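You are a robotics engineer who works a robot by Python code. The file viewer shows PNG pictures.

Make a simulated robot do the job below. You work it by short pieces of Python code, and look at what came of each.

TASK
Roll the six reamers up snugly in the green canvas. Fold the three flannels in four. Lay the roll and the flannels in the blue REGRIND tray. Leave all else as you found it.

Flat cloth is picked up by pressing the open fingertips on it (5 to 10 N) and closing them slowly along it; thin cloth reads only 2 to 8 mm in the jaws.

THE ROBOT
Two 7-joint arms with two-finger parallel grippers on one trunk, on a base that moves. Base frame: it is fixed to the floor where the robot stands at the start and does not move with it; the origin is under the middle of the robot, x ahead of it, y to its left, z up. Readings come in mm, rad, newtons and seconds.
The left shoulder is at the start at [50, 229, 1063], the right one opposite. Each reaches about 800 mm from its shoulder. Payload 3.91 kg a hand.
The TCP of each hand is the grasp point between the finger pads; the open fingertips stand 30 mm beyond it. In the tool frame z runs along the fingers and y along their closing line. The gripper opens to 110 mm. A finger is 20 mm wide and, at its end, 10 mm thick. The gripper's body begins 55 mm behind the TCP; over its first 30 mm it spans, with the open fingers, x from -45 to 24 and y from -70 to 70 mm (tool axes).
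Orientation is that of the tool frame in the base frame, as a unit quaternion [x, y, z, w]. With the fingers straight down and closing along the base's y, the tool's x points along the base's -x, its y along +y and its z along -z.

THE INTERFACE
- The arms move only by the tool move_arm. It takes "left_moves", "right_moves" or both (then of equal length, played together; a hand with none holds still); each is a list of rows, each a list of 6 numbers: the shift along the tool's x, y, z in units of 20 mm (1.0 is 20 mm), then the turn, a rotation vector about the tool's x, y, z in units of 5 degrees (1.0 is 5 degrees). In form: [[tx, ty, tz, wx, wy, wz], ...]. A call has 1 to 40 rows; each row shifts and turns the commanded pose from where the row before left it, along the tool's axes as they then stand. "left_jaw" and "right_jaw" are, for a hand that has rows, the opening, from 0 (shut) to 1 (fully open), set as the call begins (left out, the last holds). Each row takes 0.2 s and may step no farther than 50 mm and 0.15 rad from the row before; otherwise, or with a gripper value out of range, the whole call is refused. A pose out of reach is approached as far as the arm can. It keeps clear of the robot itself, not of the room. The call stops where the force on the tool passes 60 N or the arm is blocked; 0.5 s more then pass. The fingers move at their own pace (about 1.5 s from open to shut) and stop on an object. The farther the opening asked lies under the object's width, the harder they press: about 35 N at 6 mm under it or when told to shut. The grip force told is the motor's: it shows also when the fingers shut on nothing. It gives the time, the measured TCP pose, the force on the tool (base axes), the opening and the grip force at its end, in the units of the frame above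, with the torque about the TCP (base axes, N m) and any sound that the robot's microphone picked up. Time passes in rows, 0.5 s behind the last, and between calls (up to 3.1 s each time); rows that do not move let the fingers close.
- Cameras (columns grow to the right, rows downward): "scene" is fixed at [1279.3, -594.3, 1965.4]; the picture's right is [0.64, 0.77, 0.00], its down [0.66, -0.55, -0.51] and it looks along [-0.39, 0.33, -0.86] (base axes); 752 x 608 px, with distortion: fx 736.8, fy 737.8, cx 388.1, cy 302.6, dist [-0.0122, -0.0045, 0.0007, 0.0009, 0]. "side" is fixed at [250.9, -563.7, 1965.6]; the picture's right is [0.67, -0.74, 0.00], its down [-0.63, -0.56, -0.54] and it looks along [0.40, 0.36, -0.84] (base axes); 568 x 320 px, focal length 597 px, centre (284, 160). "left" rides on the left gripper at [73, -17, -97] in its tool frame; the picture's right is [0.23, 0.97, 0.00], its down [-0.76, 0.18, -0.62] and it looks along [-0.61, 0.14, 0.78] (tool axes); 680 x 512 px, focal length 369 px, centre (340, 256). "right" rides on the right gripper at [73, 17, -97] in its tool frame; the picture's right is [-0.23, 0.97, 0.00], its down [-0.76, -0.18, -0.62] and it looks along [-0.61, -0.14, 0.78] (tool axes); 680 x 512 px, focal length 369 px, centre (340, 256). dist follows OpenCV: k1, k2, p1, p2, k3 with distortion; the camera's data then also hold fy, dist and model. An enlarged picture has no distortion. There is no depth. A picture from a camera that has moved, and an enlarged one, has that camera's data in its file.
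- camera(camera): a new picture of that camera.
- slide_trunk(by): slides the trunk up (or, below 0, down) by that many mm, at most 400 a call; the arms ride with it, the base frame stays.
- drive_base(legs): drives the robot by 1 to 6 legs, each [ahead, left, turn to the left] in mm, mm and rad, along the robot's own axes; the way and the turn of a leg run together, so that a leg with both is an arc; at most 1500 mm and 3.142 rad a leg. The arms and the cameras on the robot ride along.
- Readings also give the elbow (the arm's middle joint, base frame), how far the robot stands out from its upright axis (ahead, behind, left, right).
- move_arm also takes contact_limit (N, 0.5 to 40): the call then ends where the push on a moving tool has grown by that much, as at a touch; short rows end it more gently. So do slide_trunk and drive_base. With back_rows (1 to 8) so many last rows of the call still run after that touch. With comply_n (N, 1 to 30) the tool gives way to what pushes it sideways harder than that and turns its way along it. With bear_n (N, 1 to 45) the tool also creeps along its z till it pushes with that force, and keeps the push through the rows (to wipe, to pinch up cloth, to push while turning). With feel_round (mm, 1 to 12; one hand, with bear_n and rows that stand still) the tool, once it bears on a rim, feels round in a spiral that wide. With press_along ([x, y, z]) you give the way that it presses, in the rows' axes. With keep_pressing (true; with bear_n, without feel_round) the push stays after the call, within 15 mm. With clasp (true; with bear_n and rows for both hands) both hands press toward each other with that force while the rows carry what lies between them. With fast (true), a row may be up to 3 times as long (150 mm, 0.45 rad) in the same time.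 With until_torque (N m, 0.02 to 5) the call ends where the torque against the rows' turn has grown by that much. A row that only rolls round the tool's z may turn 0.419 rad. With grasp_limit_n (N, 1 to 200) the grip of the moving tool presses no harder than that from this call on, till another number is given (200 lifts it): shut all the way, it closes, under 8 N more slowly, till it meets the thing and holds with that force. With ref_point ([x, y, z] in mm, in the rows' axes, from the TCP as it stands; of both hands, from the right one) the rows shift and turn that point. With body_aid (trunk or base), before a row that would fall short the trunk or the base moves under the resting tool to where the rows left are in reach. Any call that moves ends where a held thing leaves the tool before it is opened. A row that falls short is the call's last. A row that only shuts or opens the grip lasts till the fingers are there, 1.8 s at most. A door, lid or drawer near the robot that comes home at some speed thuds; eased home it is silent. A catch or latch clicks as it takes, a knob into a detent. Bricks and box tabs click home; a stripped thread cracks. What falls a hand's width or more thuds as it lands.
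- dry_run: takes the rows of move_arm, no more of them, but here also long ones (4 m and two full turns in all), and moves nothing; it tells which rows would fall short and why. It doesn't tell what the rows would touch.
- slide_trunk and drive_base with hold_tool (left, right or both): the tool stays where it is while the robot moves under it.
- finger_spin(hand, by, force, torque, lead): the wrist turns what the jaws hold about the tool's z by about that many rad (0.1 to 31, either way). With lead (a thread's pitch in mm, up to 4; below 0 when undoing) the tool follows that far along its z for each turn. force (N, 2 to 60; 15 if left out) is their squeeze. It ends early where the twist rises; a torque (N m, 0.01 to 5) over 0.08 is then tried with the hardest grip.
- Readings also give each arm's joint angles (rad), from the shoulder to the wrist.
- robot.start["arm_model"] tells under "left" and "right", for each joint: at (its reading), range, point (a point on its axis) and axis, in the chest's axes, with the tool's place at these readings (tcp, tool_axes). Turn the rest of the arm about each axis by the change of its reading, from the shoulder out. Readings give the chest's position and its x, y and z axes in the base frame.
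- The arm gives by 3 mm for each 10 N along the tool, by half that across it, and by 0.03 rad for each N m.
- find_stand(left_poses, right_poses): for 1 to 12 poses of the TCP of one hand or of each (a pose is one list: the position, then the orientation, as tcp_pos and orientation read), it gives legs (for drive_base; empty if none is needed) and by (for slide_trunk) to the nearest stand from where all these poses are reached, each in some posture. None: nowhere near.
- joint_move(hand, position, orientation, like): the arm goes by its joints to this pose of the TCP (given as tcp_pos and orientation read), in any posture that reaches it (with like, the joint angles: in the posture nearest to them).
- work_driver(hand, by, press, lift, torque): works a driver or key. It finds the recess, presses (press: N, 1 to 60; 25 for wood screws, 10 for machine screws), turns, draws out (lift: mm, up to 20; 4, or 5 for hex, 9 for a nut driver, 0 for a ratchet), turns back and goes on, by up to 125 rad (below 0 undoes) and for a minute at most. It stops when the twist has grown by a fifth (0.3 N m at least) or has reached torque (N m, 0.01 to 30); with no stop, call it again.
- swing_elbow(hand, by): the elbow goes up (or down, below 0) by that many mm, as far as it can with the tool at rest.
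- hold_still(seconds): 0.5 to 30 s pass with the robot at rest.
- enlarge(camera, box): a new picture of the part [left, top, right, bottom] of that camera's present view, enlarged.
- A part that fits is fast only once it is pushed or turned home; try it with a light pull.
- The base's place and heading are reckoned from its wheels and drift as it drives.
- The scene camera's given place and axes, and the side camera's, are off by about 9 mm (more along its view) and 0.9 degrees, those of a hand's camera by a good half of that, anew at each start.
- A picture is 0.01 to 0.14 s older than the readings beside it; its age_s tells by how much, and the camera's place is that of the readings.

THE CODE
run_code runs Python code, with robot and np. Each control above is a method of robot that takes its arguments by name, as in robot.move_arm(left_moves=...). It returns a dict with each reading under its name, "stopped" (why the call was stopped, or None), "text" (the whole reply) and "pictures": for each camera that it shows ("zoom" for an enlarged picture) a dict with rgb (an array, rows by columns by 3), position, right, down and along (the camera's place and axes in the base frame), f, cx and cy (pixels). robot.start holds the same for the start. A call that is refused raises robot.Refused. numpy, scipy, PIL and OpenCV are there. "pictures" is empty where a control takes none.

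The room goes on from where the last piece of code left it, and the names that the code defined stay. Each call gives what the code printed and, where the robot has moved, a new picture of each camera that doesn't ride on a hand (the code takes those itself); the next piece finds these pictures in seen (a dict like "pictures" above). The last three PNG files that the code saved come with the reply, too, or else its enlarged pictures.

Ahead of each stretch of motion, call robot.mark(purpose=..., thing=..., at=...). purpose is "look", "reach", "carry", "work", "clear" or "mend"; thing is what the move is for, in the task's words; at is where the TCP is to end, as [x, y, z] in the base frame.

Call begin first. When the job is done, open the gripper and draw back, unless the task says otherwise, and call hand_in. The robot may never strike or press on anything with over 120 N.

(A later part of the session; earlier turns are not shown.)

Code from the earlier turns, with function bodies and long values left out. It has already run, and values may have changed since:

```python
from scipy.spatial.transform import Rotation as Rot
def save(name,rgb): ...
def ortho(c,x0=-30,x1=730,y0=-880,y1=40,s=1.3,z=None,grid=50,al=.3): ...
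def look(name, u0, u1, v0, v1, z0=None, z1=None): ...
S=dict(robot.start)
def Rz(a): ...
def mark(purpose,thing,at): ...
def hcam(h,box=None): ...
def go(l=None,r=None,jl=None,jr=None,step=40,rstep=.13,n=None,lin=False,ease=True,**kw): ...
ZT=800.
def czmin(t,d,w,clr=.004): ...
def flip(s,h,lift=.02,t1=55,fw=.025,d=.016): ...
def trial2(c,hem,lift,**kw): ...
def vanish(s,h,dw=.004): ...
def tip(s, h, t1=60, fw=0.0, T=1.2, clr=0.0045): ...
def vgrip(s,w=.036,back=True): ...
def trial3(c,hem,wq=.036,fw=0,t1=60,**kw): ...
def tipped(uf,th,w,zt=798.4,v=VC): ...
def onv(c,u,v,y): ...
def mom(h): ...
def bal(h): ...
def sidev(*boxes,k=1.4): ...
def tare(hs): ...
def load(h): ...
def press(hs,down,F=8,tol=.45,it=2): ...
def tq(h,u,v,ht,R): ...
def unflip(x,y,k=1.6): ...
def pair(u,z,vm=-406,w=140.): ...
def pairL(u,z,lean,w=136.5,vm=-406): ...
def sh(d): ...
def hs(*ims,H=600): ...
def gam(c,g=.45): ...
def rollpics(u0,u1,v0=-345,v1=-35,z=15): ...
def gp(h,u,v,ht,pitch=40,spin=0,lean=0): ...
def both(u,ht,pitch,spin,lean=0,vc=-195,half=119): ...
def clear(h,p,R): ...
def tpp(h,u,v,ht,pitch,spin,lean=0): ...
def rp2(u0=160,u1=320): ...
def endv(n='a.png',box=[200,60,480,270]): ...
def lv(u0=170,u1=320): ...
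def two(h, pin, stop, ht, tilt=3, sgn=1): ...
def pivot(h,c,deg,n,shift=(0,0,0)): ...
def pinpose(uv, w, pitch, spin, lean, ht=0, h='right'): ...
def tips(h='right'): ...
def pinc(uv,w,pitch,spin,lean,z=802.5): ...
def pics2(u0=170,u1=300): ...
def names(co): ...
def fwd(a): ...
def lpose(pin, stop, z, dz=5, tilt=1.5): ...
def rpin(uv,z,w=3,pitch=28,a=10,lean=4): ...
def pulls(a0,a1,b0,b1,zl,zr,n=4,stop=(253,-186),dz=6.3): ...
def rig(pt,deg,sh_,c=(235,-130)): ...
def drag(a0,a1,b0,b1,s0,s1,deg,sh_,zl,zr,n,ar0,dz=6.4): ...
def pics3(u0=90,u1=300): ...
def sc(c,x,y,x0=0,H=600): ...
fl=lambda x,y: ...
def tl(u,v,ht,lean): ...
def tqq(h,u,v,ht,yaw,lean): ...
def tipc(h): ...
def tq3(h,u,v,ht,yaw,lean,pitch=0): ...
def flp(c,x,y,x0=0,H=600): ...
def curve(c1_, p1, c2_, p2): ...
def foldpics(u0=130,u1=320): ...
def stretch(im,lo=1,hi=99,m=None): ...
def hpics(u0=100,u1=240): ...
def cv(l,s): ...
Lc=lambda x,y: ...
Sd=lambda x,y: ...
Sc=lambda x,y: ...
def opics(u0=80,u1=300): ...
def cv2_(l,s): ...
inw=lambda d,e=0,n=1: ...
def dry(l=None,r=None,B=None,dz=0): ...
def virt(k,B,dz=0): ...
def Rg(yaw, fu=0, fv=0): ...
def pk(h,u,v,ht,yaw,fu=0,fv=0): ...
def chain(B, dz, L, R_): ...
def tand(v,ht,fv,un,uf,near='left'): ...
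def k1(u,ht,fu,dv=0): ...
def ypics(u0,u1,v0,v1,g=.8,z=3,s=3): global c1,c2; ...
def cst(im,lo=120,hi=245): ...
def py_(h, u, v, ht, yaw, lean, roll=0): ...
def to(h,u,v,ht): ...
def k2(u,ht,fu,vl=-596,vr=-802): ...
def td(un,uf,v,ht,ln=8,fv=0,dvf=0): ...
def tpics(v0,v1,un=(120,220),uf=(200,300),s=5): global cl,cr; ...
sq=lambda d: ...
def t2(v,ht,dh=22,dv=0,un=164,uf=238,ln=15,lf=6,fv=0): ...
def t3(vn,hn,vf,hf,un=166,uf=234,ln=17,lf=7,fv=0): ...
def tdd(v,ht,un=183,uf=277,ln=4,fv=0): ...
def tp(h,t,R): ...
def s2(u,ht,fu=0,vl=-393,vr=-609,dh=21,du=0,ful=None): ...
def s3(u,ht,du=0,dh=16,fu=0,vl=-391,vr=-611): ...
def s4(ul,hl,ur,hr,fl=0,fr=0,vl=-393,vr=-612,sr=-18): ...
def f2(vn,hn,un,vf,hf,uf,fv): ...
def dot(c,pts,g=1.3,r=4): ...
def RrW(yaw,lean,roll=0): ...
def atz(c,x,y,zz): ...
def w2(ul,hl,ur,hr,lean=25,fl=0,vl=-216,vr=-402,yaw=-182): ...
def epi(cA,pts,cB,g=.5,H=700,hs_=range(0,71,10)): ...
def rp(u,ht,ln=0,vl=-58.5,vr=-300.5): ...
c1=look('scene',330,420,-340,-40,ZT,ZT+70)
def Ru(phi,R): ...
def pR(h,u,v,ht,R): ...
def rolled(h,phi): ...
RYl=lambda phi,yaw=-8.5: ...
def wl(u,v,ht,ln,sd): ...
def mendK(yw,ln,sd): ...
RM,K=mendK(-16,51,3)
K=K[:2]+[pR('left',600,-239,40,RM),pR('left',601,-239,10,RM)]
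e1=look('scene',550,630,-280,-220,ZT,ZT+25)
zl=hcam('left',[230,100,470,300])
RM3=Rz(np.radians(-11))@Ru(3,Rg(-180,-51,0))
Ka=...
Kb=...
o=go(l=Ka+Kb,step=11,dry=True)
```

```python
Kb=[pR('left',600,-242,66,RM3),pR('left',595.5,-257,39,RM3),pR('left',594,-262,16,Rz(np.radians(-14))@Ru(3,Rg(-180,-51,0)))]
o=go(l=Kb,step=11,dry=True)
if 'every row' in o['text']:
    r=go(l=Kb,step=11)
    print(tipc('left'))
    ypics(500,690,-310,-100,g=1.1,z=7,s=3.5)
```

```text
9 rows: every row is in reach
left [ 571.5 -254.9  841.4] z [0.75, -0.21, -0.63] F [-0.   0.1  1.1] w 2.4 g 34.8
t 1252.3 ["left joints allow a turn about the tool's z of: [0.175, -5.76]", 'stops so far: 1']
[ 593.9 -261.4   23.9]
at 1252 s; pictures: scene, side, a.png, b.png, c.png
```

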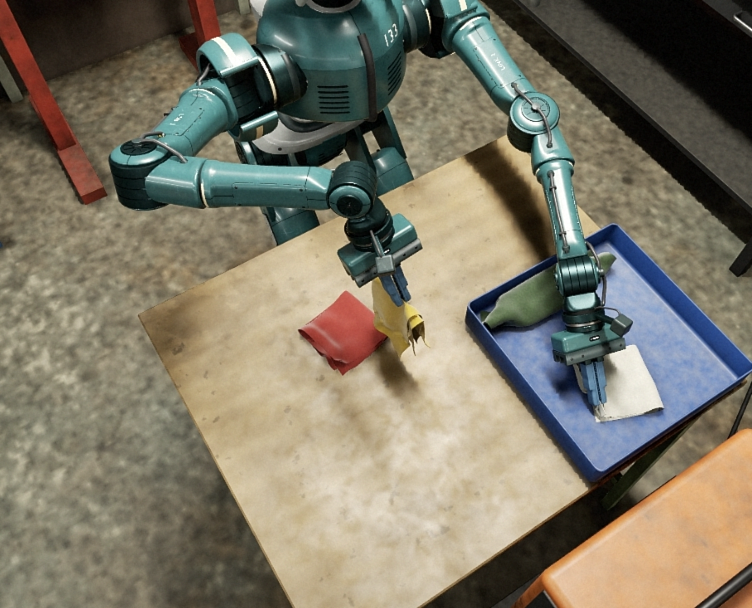

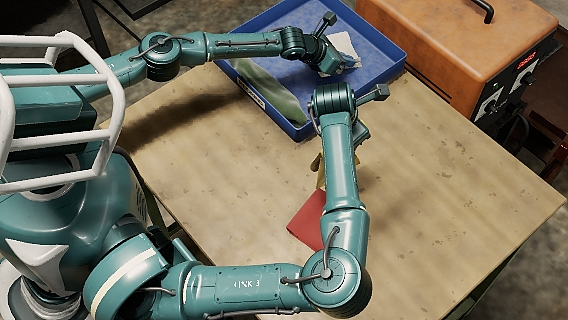

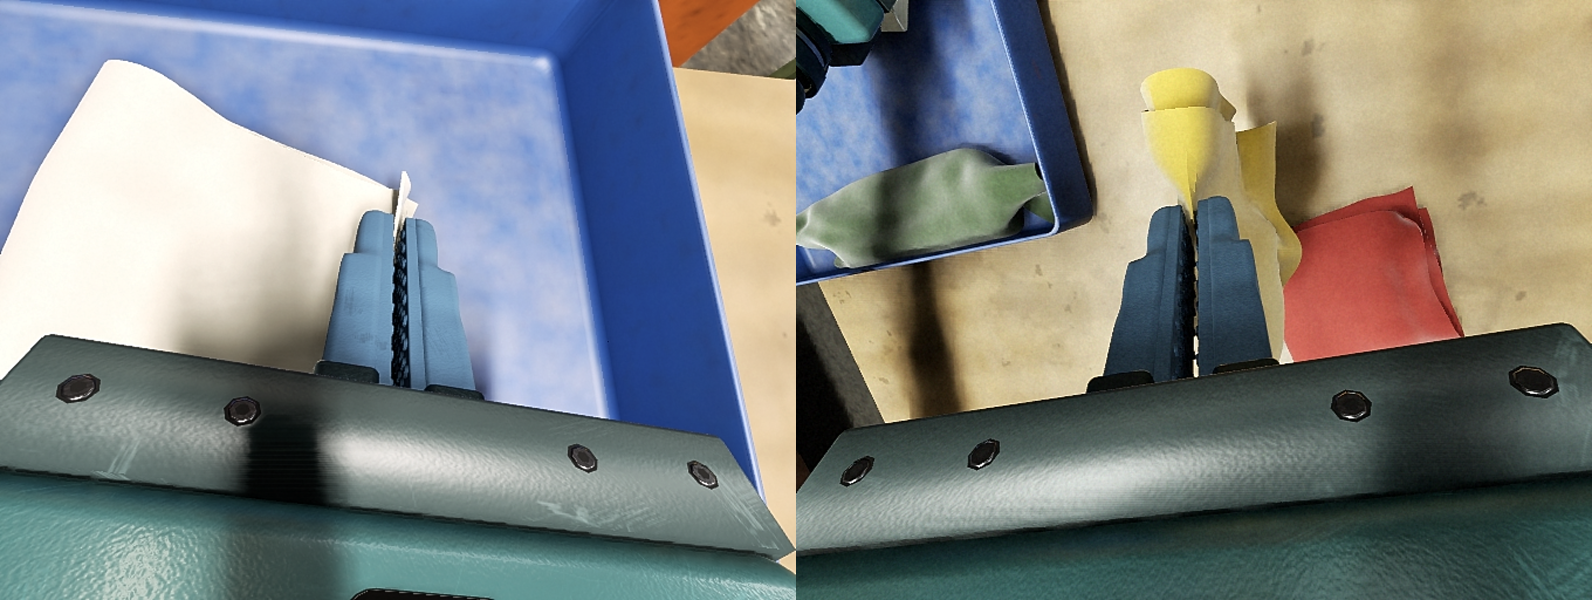

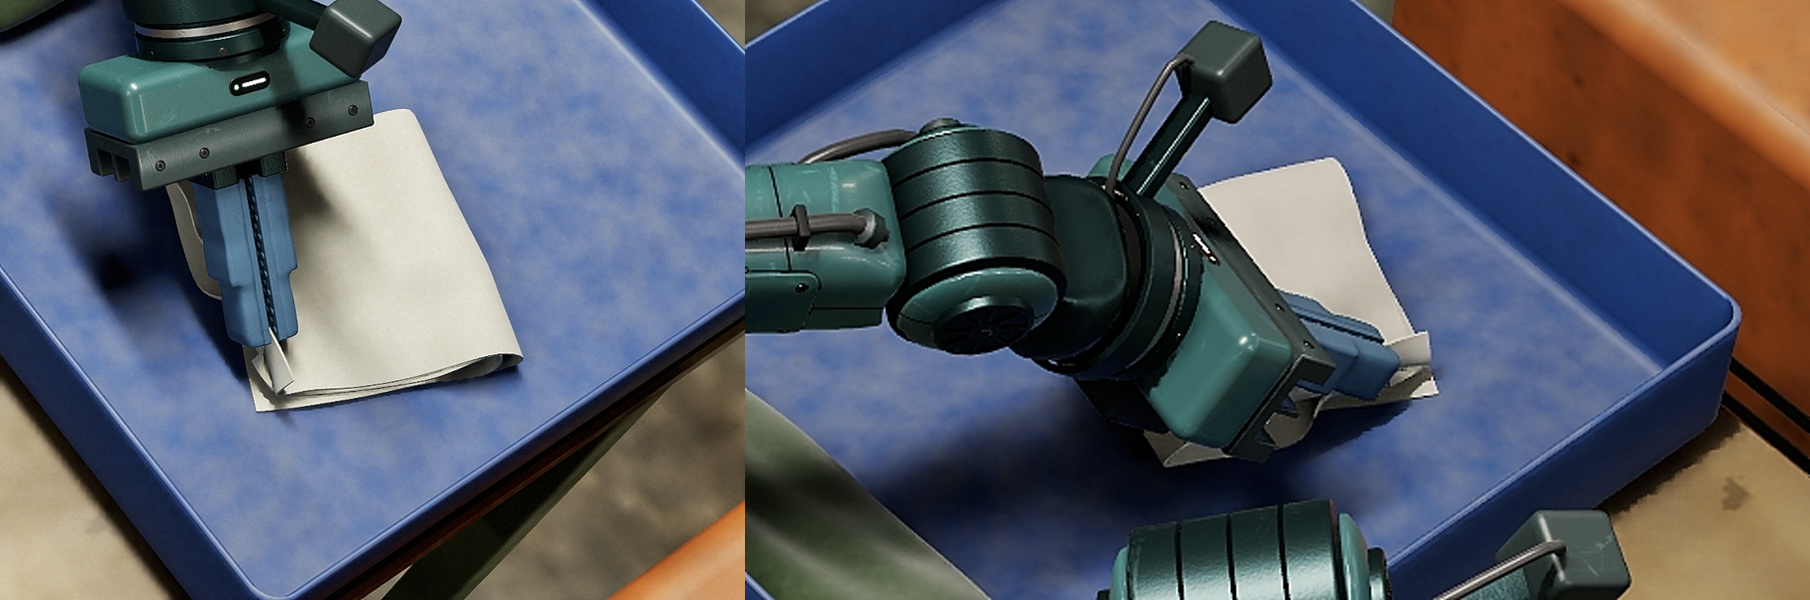

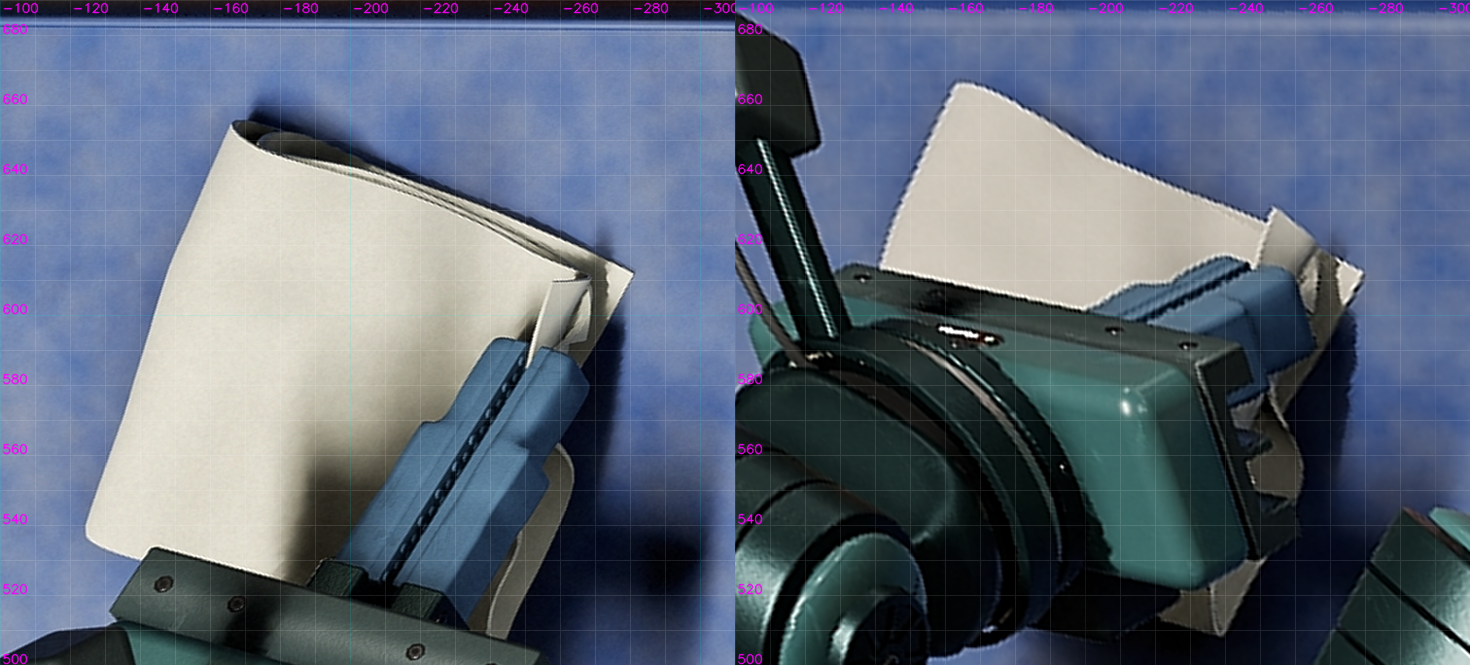

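```python
RM4=Rz(np.radians(-14))@Ru(3,Rg(-180,-51,0));RS=Rz(np.radians(-15))@Ru(0,Rg(-180,-50,0))
K=[pR('left',593,-265,18,RM4),pR('left',590,-266,42,RM4),pR('left',584,-212,44,RS)]
o=go(l=K,step=[3,14,20],dry=True)
if 'every row' in o['text']:
    r=go(l=K,step=[3,14,20],jl=46,pre=1)
    print(tipc('left'))
    ypics(490,680,-310,-100,g=1.1,z=7,s=3.5)
```

```text
7 rows: every row is in reach
left [ 561.4 -206.3  868.8] z [0.74, -0.2, -0.64] F [0.3 0.  0.7] w 45.6 g 0.1
t 1255.1 ["left joints allow a turn about the tool's z of: [0.349, -5.934]", 'stops so far: 1']
[ 583.5 -212.4   50.9]
at 1255 s; pictures: scene, side, a.png, b.png, c.png
```

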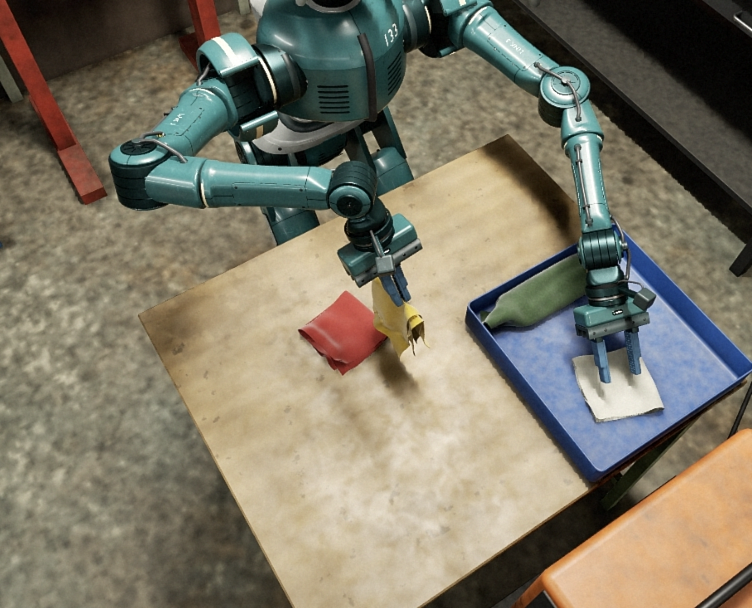

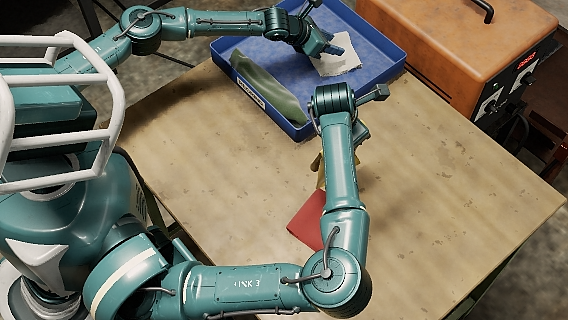

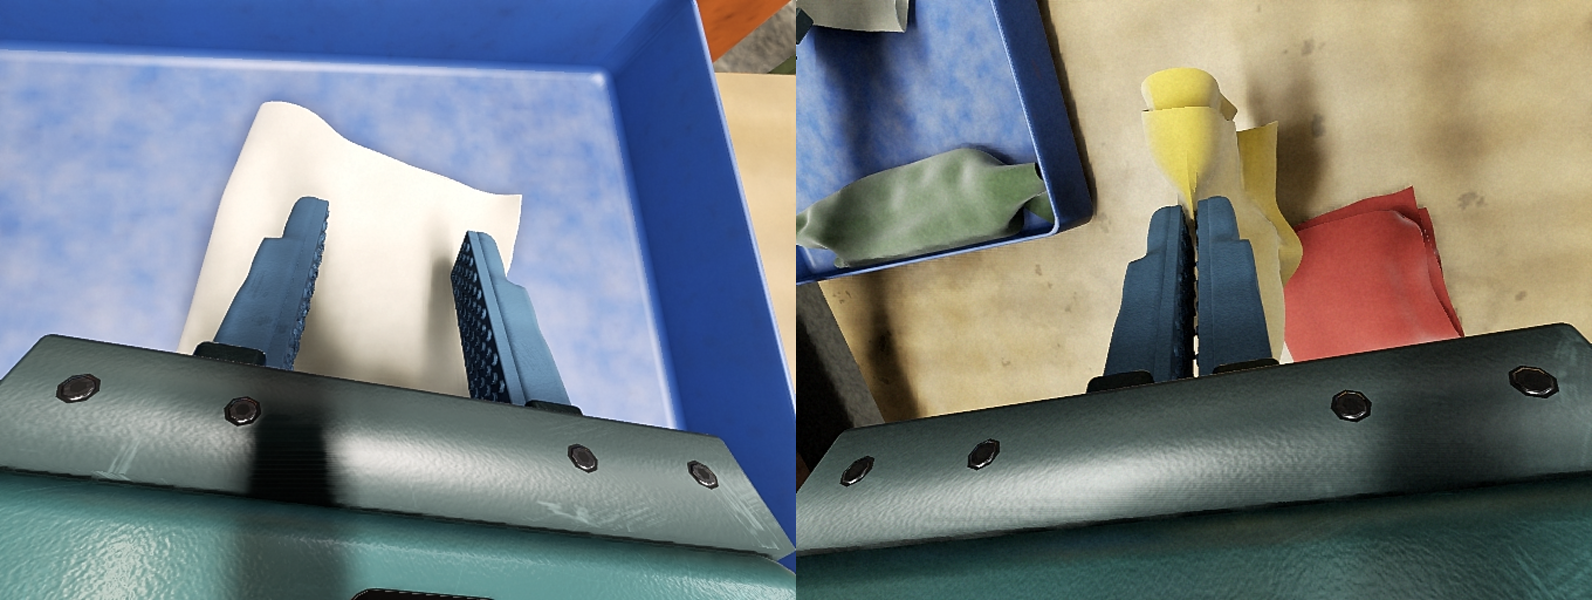

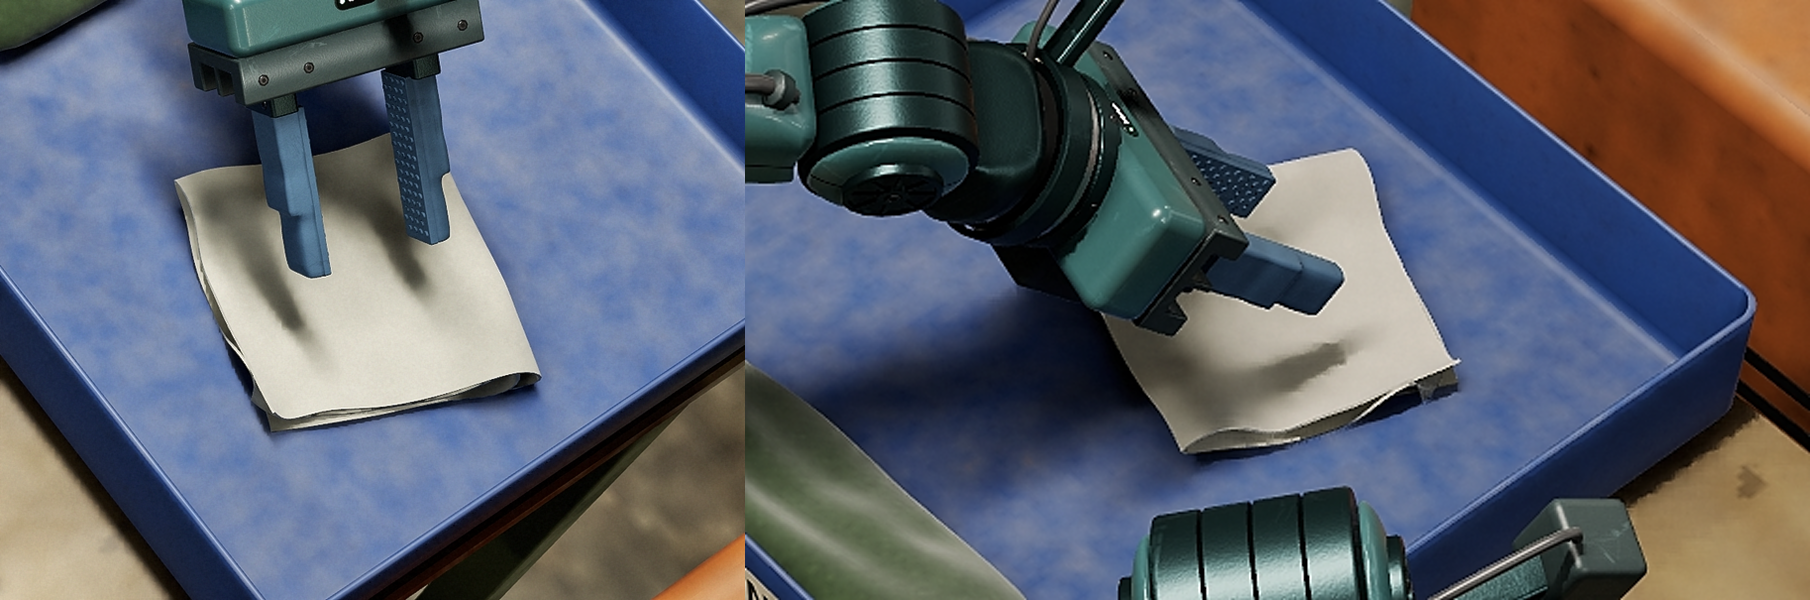

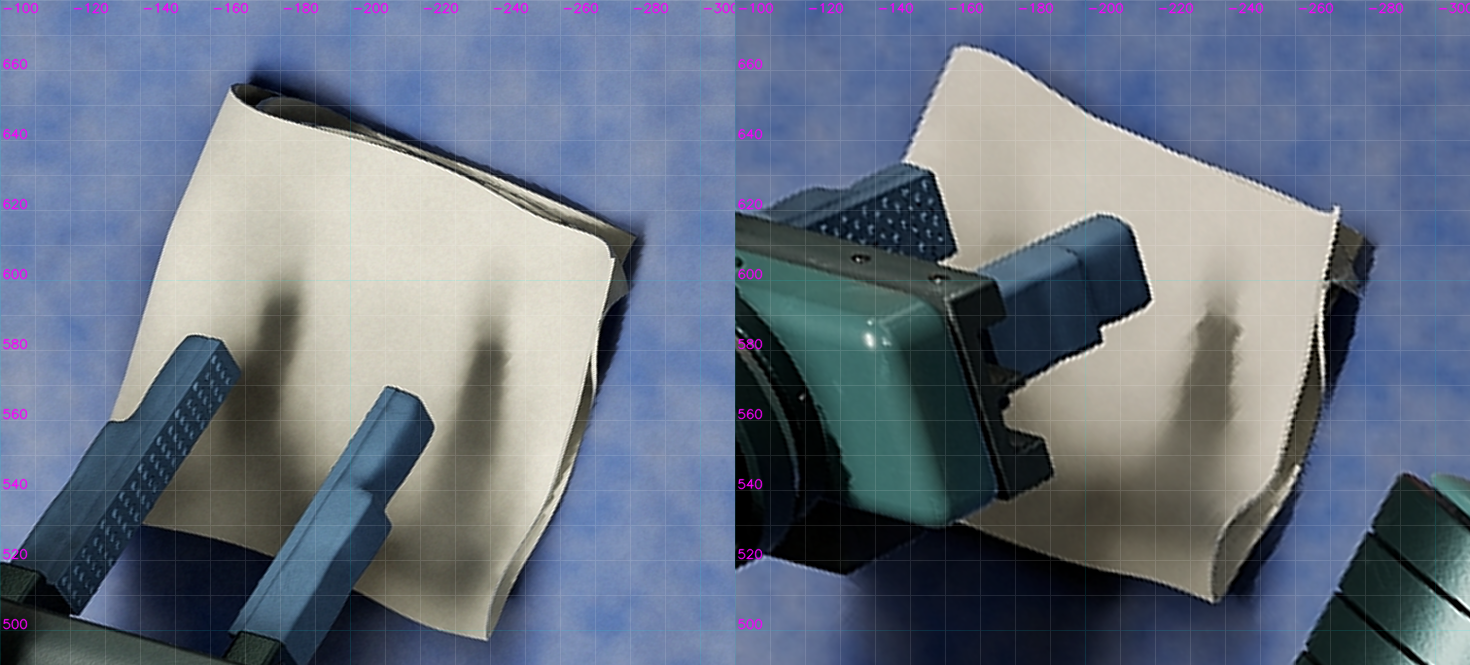

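```python
RS2=Rz(np.radians(6))@Rg(-180,-50,0)
K0=[pR('left',584,-212,8,RS)];K1=[pR('left',612,-111,8,RS2)]
o=go(l=K0+K1,step=12,dry=True)
if 'every row' in o['text']:
    mark('carry','white flannel',K1[-1][0])
    r=go(l=K0,step=12)
    if S['left_wrist_force'][2]<6:
        r=go(l=K1,step=13,rstep=.05)
    print(tipc('left'))
    ypics(500,690,-230,-20,g=1.1,z=9,s=3.5)
```

```text
13 rows: every row is in reach
left [ 563.  -205.4  833.2] z [0.74, -0.2, -0.64] F [-0.2  0.3  2. ] w 45.6 g 0.1
t 1256.3 ["left joints allow a turn about the tool's z of: [0.349, -5.934]", 'stops so far: 1']
left [ 587.7 -112.8  833.3] z [0.77, 0.08, -0.64] F [ 0.4 -0.8  3.6] w 45.6 g 0.1
t 1258.7 ["left joints allow a turn about the tool's z of: [0.524, -5.585]", 'stops so far: 1']
[ 610.7 -110.5   15.5]
at 1259 s; pictures: scene, side, a.png, b.png, c.png
```

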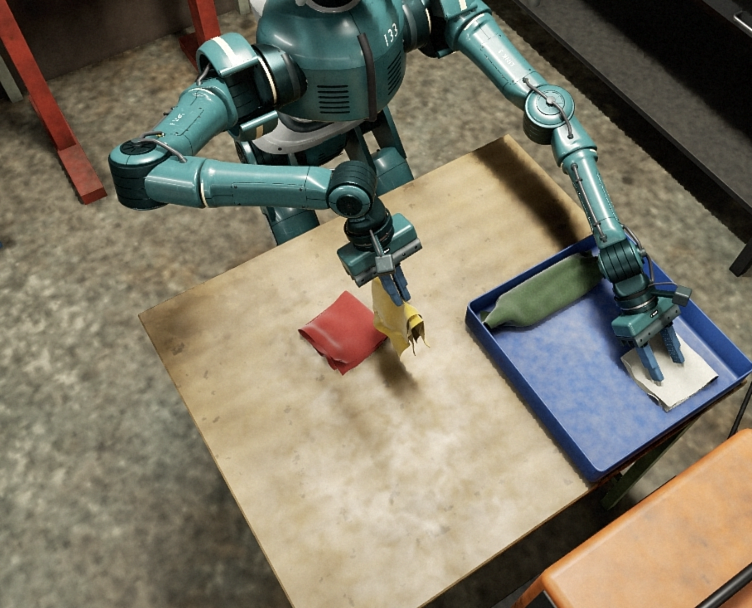

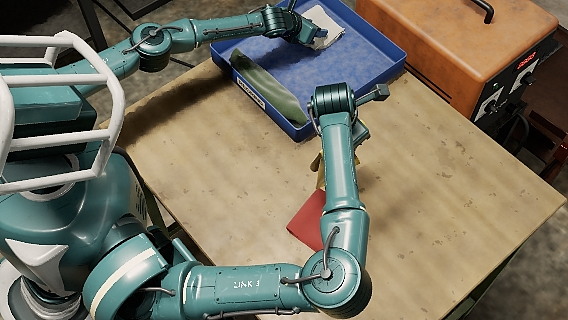

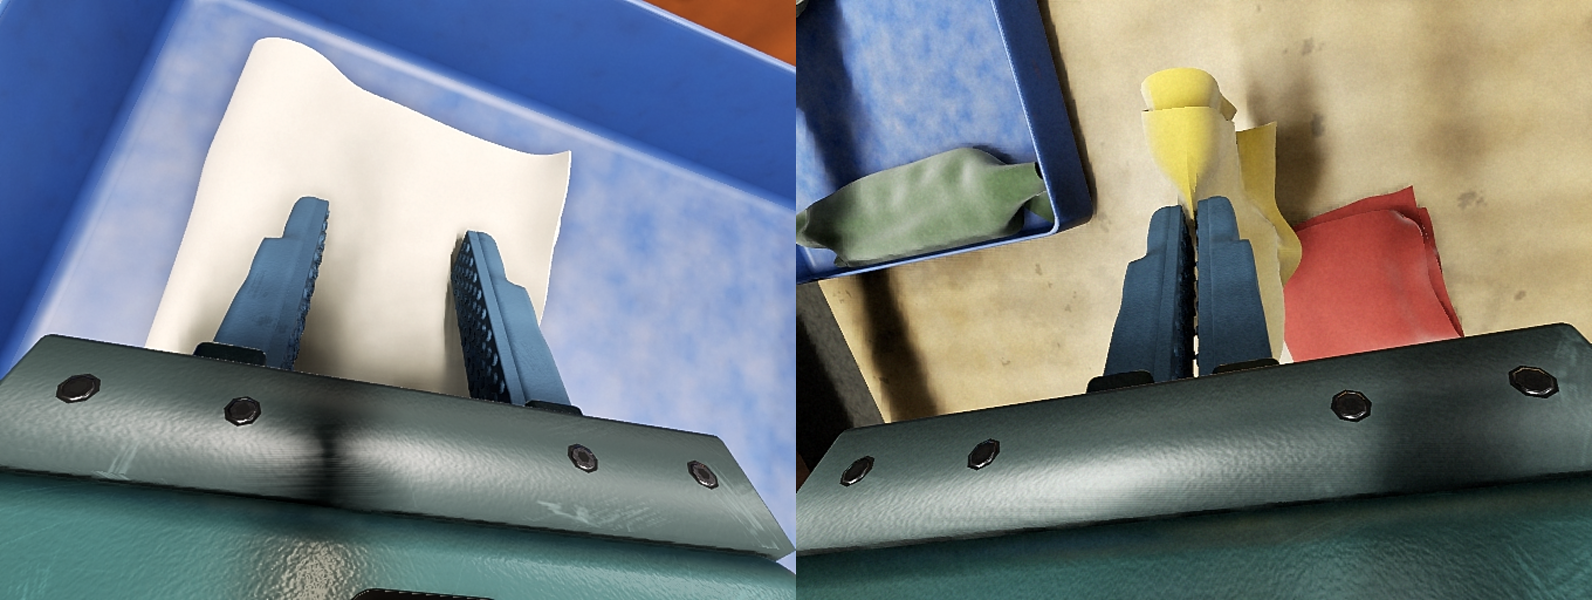

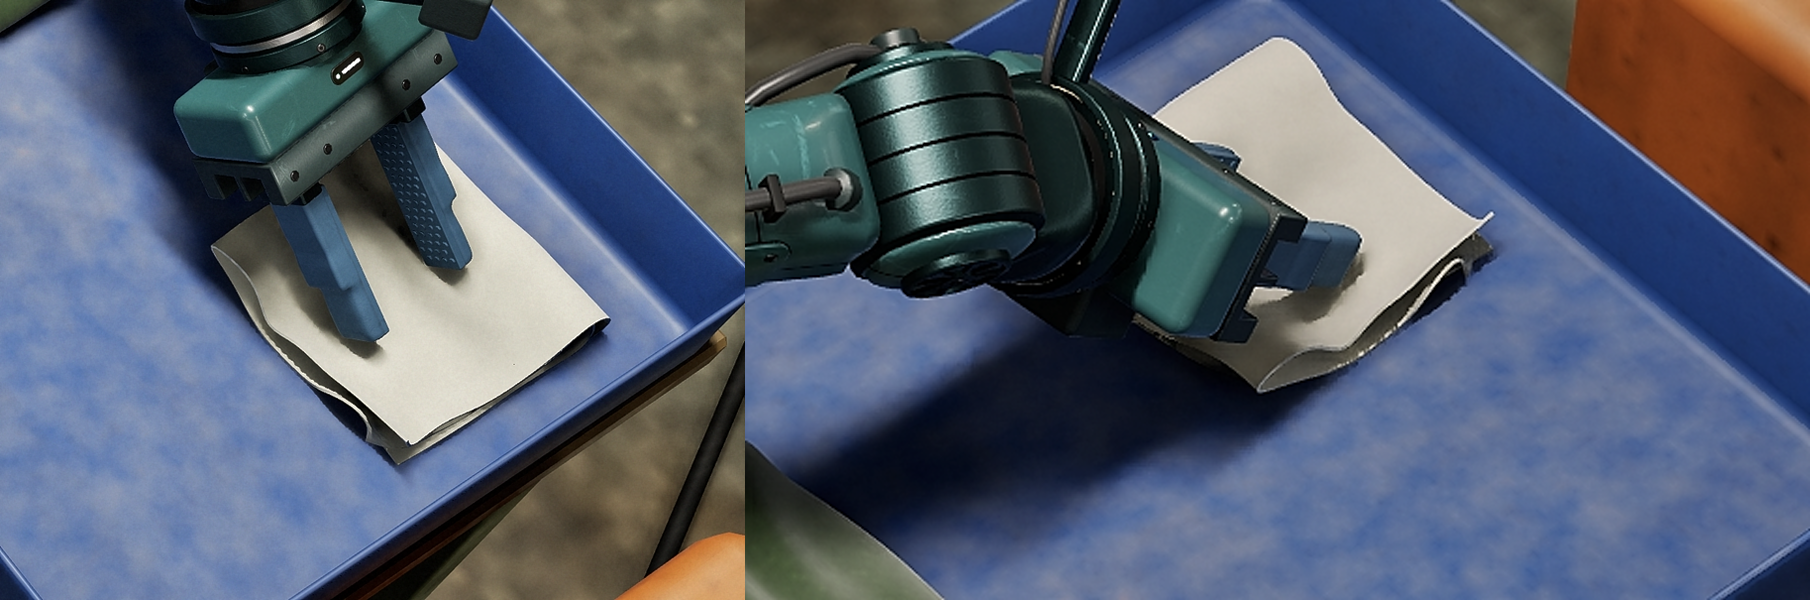

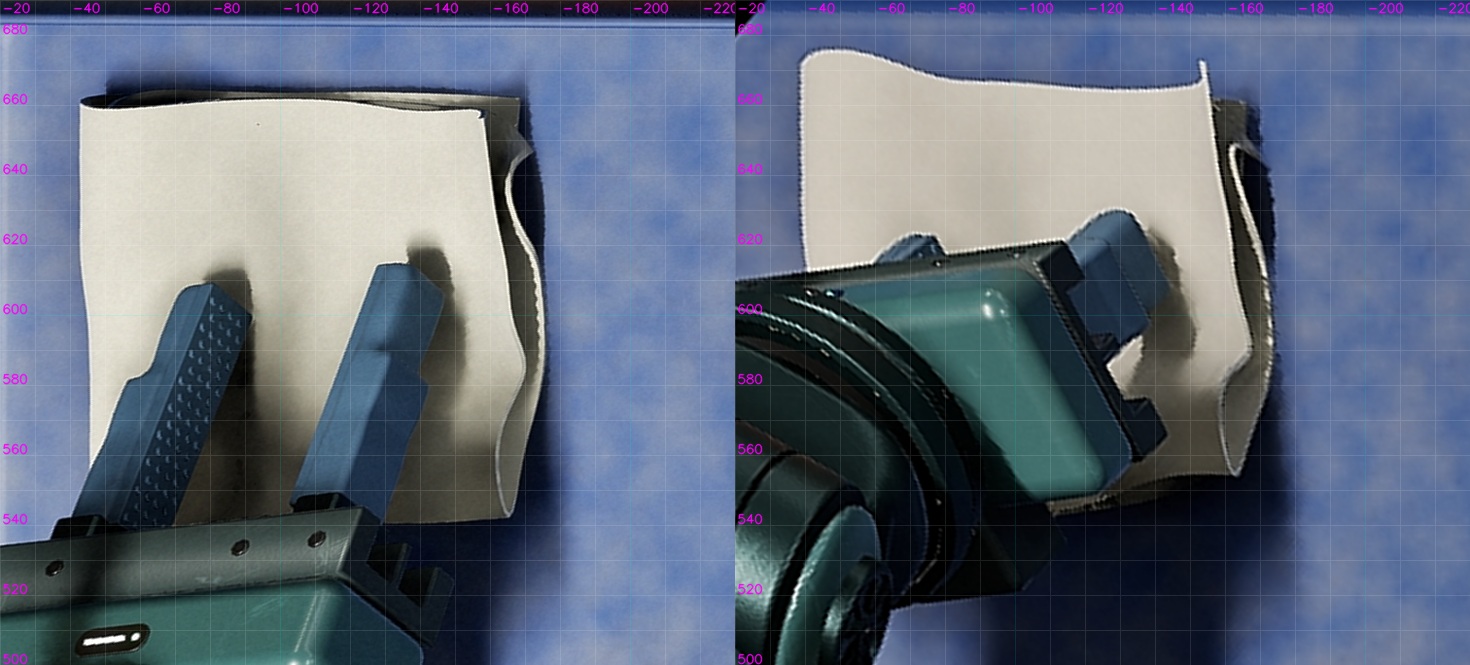

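```python
def Rv(l,R): return Rot.from_rotvec(np.radians([0,-l,0])).as_matrix()@R
RA=Rz(np.radians(90))@Rg(-180,-22,0)
def yl(u,v,ht,l,yw=0): return pR('right',u,v,ht,Rz(np.radians(yw))@Rv(l,RA))
Kr=[yl(375,-470,200,5,-70),yl(450,-385,202,20,-35),yl(555,-282,194,46,-4),yl(582,-266,150,54),yl(578,-265,114,54),yl(535,-265,76,44),yl(492,-265,42,28),yl(455,-265,17,12)]
Kl=[pR('left',604,-110,50,RS2),pR('left',520,-95,125,Rz(np.radians(8))@Rg(-180,-34,0)),pR('left',380,-75,150,Rg(-170,-12,0)),tp('left',(300,-70,145),Rg(-166,0,0))]
Kl=Kl+[Kl[-1]]*4
st=[20,34,34,22,18,17,16,13]
o=go(l=Kl,r=Kr,step=st,rstep=.11,dry=True)
if 'every row' in o['text']:
    mark('carry','yellow flannel',Kr[-1][0])
    r=go(l=Kl,r=Kr,step=st,rstep=.11)
    print(tipc('left'),tipc('right'))
    ypics(410,610,-370,-170,g=1.1,z=8,s=3.5)
```

```text
36 rows: every row is in reach
left [301.1 -71.8 973.4] z [-0.01, -0.0, -1.0] F [0.2 0.4 1. ] w 45.6 g 0.1
right [ 448.  -275.2  852.1] z [0.2, 0.38, -0.9] F [ 0.  -0.1  1.5] w 3.6 g 34.6
t 1266.3 ["left joints allow a turn about the tool's z of: [0.873, -5.236]", "right joints allow a turn about the tool's z of: [4.014, -1.92]", 'stops so far: 1']
[300.9 -71.8 144.8] [ 453.9 -263.8   22.5]
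at 1266 s; pictures: scene, side, a.png, b.png, c.png
```

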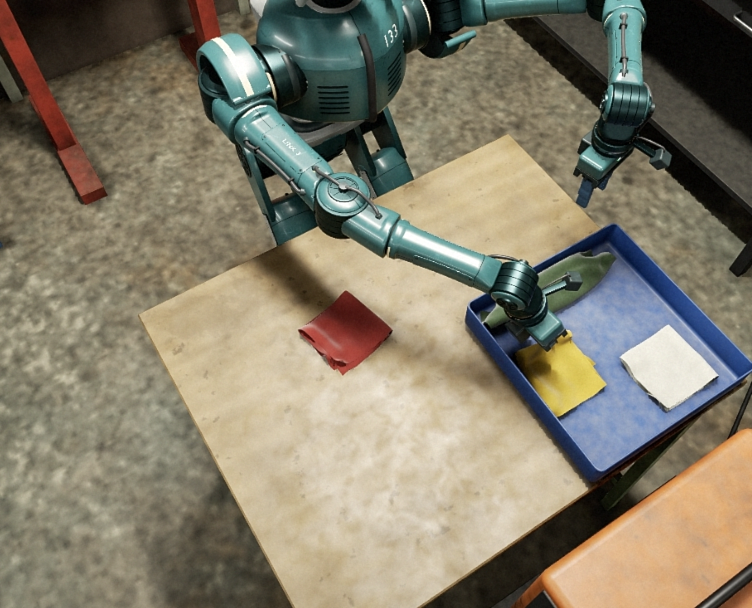

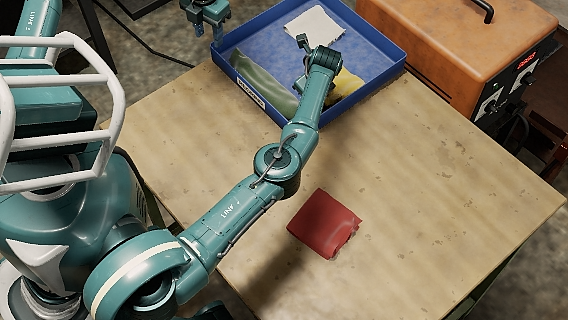

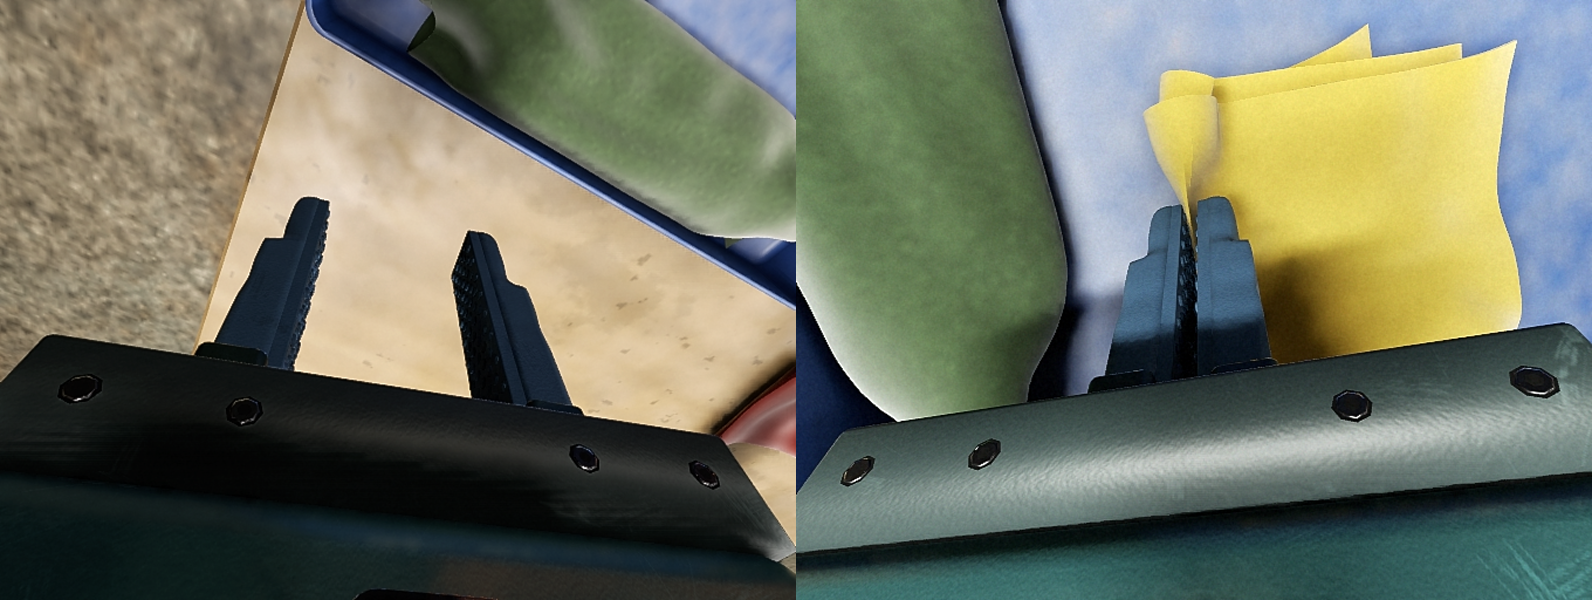

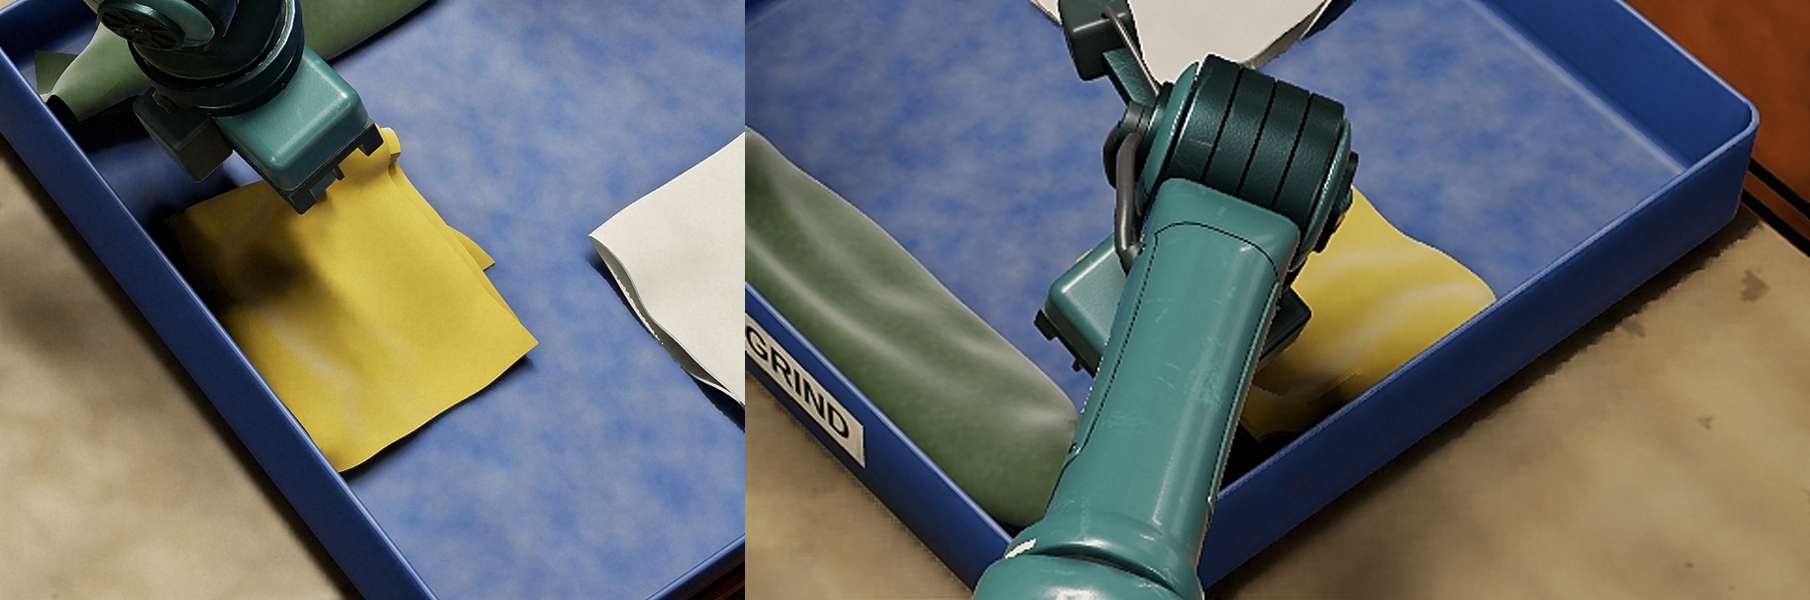

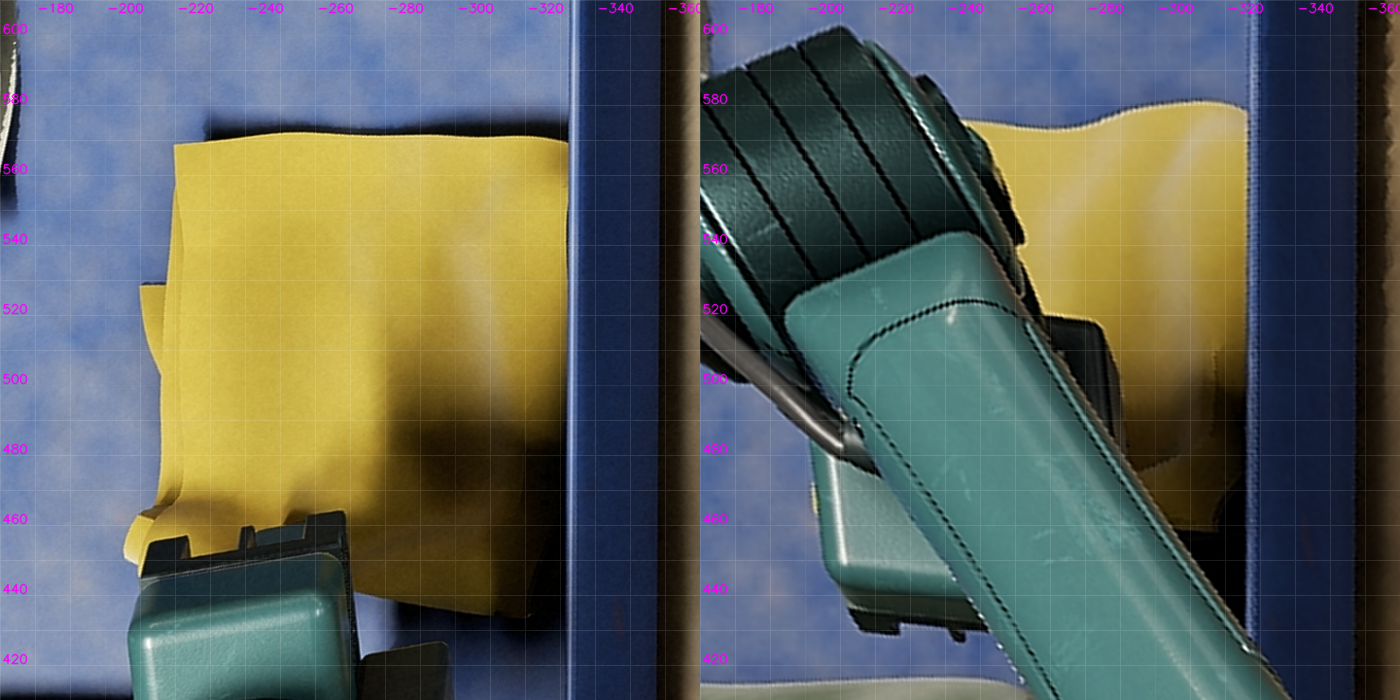

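```python
K=[yl(452,-265,19,10),yl(450,-266,34,4)]
mark('clear','yellow flannel',K[-1][0])
o=go(r=K,step=[3,10],dry=True)
if 'every row' in o['text']:
    r=go(r=K,step=[3,10],jr=32,pre=1)
    print(tipc('right'))
    ypics(410,610,-370,-170,g=1.1,z=8,s=3.5)
    cr=hcam('right');save('c.png',np.hstack([ortho(cr,410,610,-350,-180,4,ZT+11,10,.12),ortho(c1,410,610,-350,-180,4,ZT+9,10,.12)]))
```

```text
3 rows: right hand would fall short: row 3 (row 3: the arm is stretched; short by 8.0 mm and 0.052 rad; no clear posture reaches the last pose from here; it does with the base 100.0 mm ahead and 0.0 to the left; it does with the tool turned by [0.332, -0.384, -0.122] rad about the base axes; with body_aid the robot looks for a place from which the rows are in reach)
at 1266 s; pictures: scene, side
```

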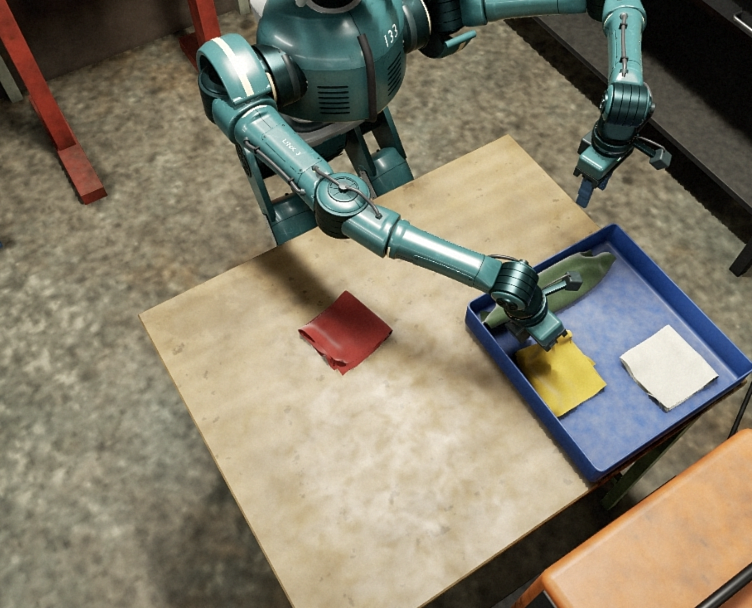

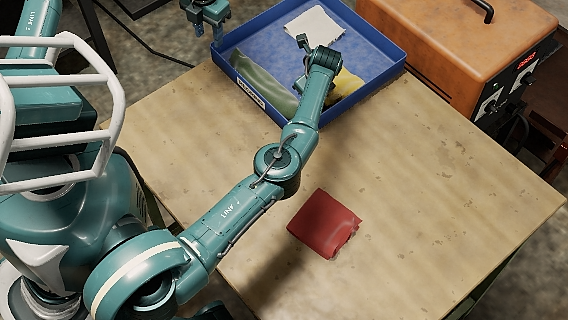

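```python
RA2=Rz(np.radians(90))@Rg(-180,-25,0)
def yl2(u,v,ht,l,yw=0): return pR('right',u,v,ht,Rz(np.radians(yw))@Rv(l,RA2))
K=[yl(452,-265,19,11),yl2(448,-266,32,9)]
mark('clear','yellow flannel',K[-1][0])
o=go(r=K,step=[3,10],dry=True)
if 'every row' in o['text']:
    r=go(r=K,step=[3,10],jr=32,pre=1)
    print(tipc('right'))
    ypics(410,610,-370,-170,g=1.1,z=8,s=3.5)
    cr=hcam('right');save('c.png',np.hstack([ortho(cr,410,610,-350,-180,4,ZT+11,10,.12),ortho(c1,410,610,-350,-180,4,ZT+9,10,.12)]))
```

```text
3 rows: every row is in reach
right [ 444.8 -279.2  866.5] z [0.14, 0.42, -0.9] F [-0.1 -0.   0.6] w 32.4 g 0.1
t 1268.0 ["right joints allow a turn about the tool's z of: [4.189, -1.92]", 'stops so far: 1']
[ 448.9 -266.5   37.1]
at 1268 s; pictures: scene, side, a.png, b.png, c.png
```

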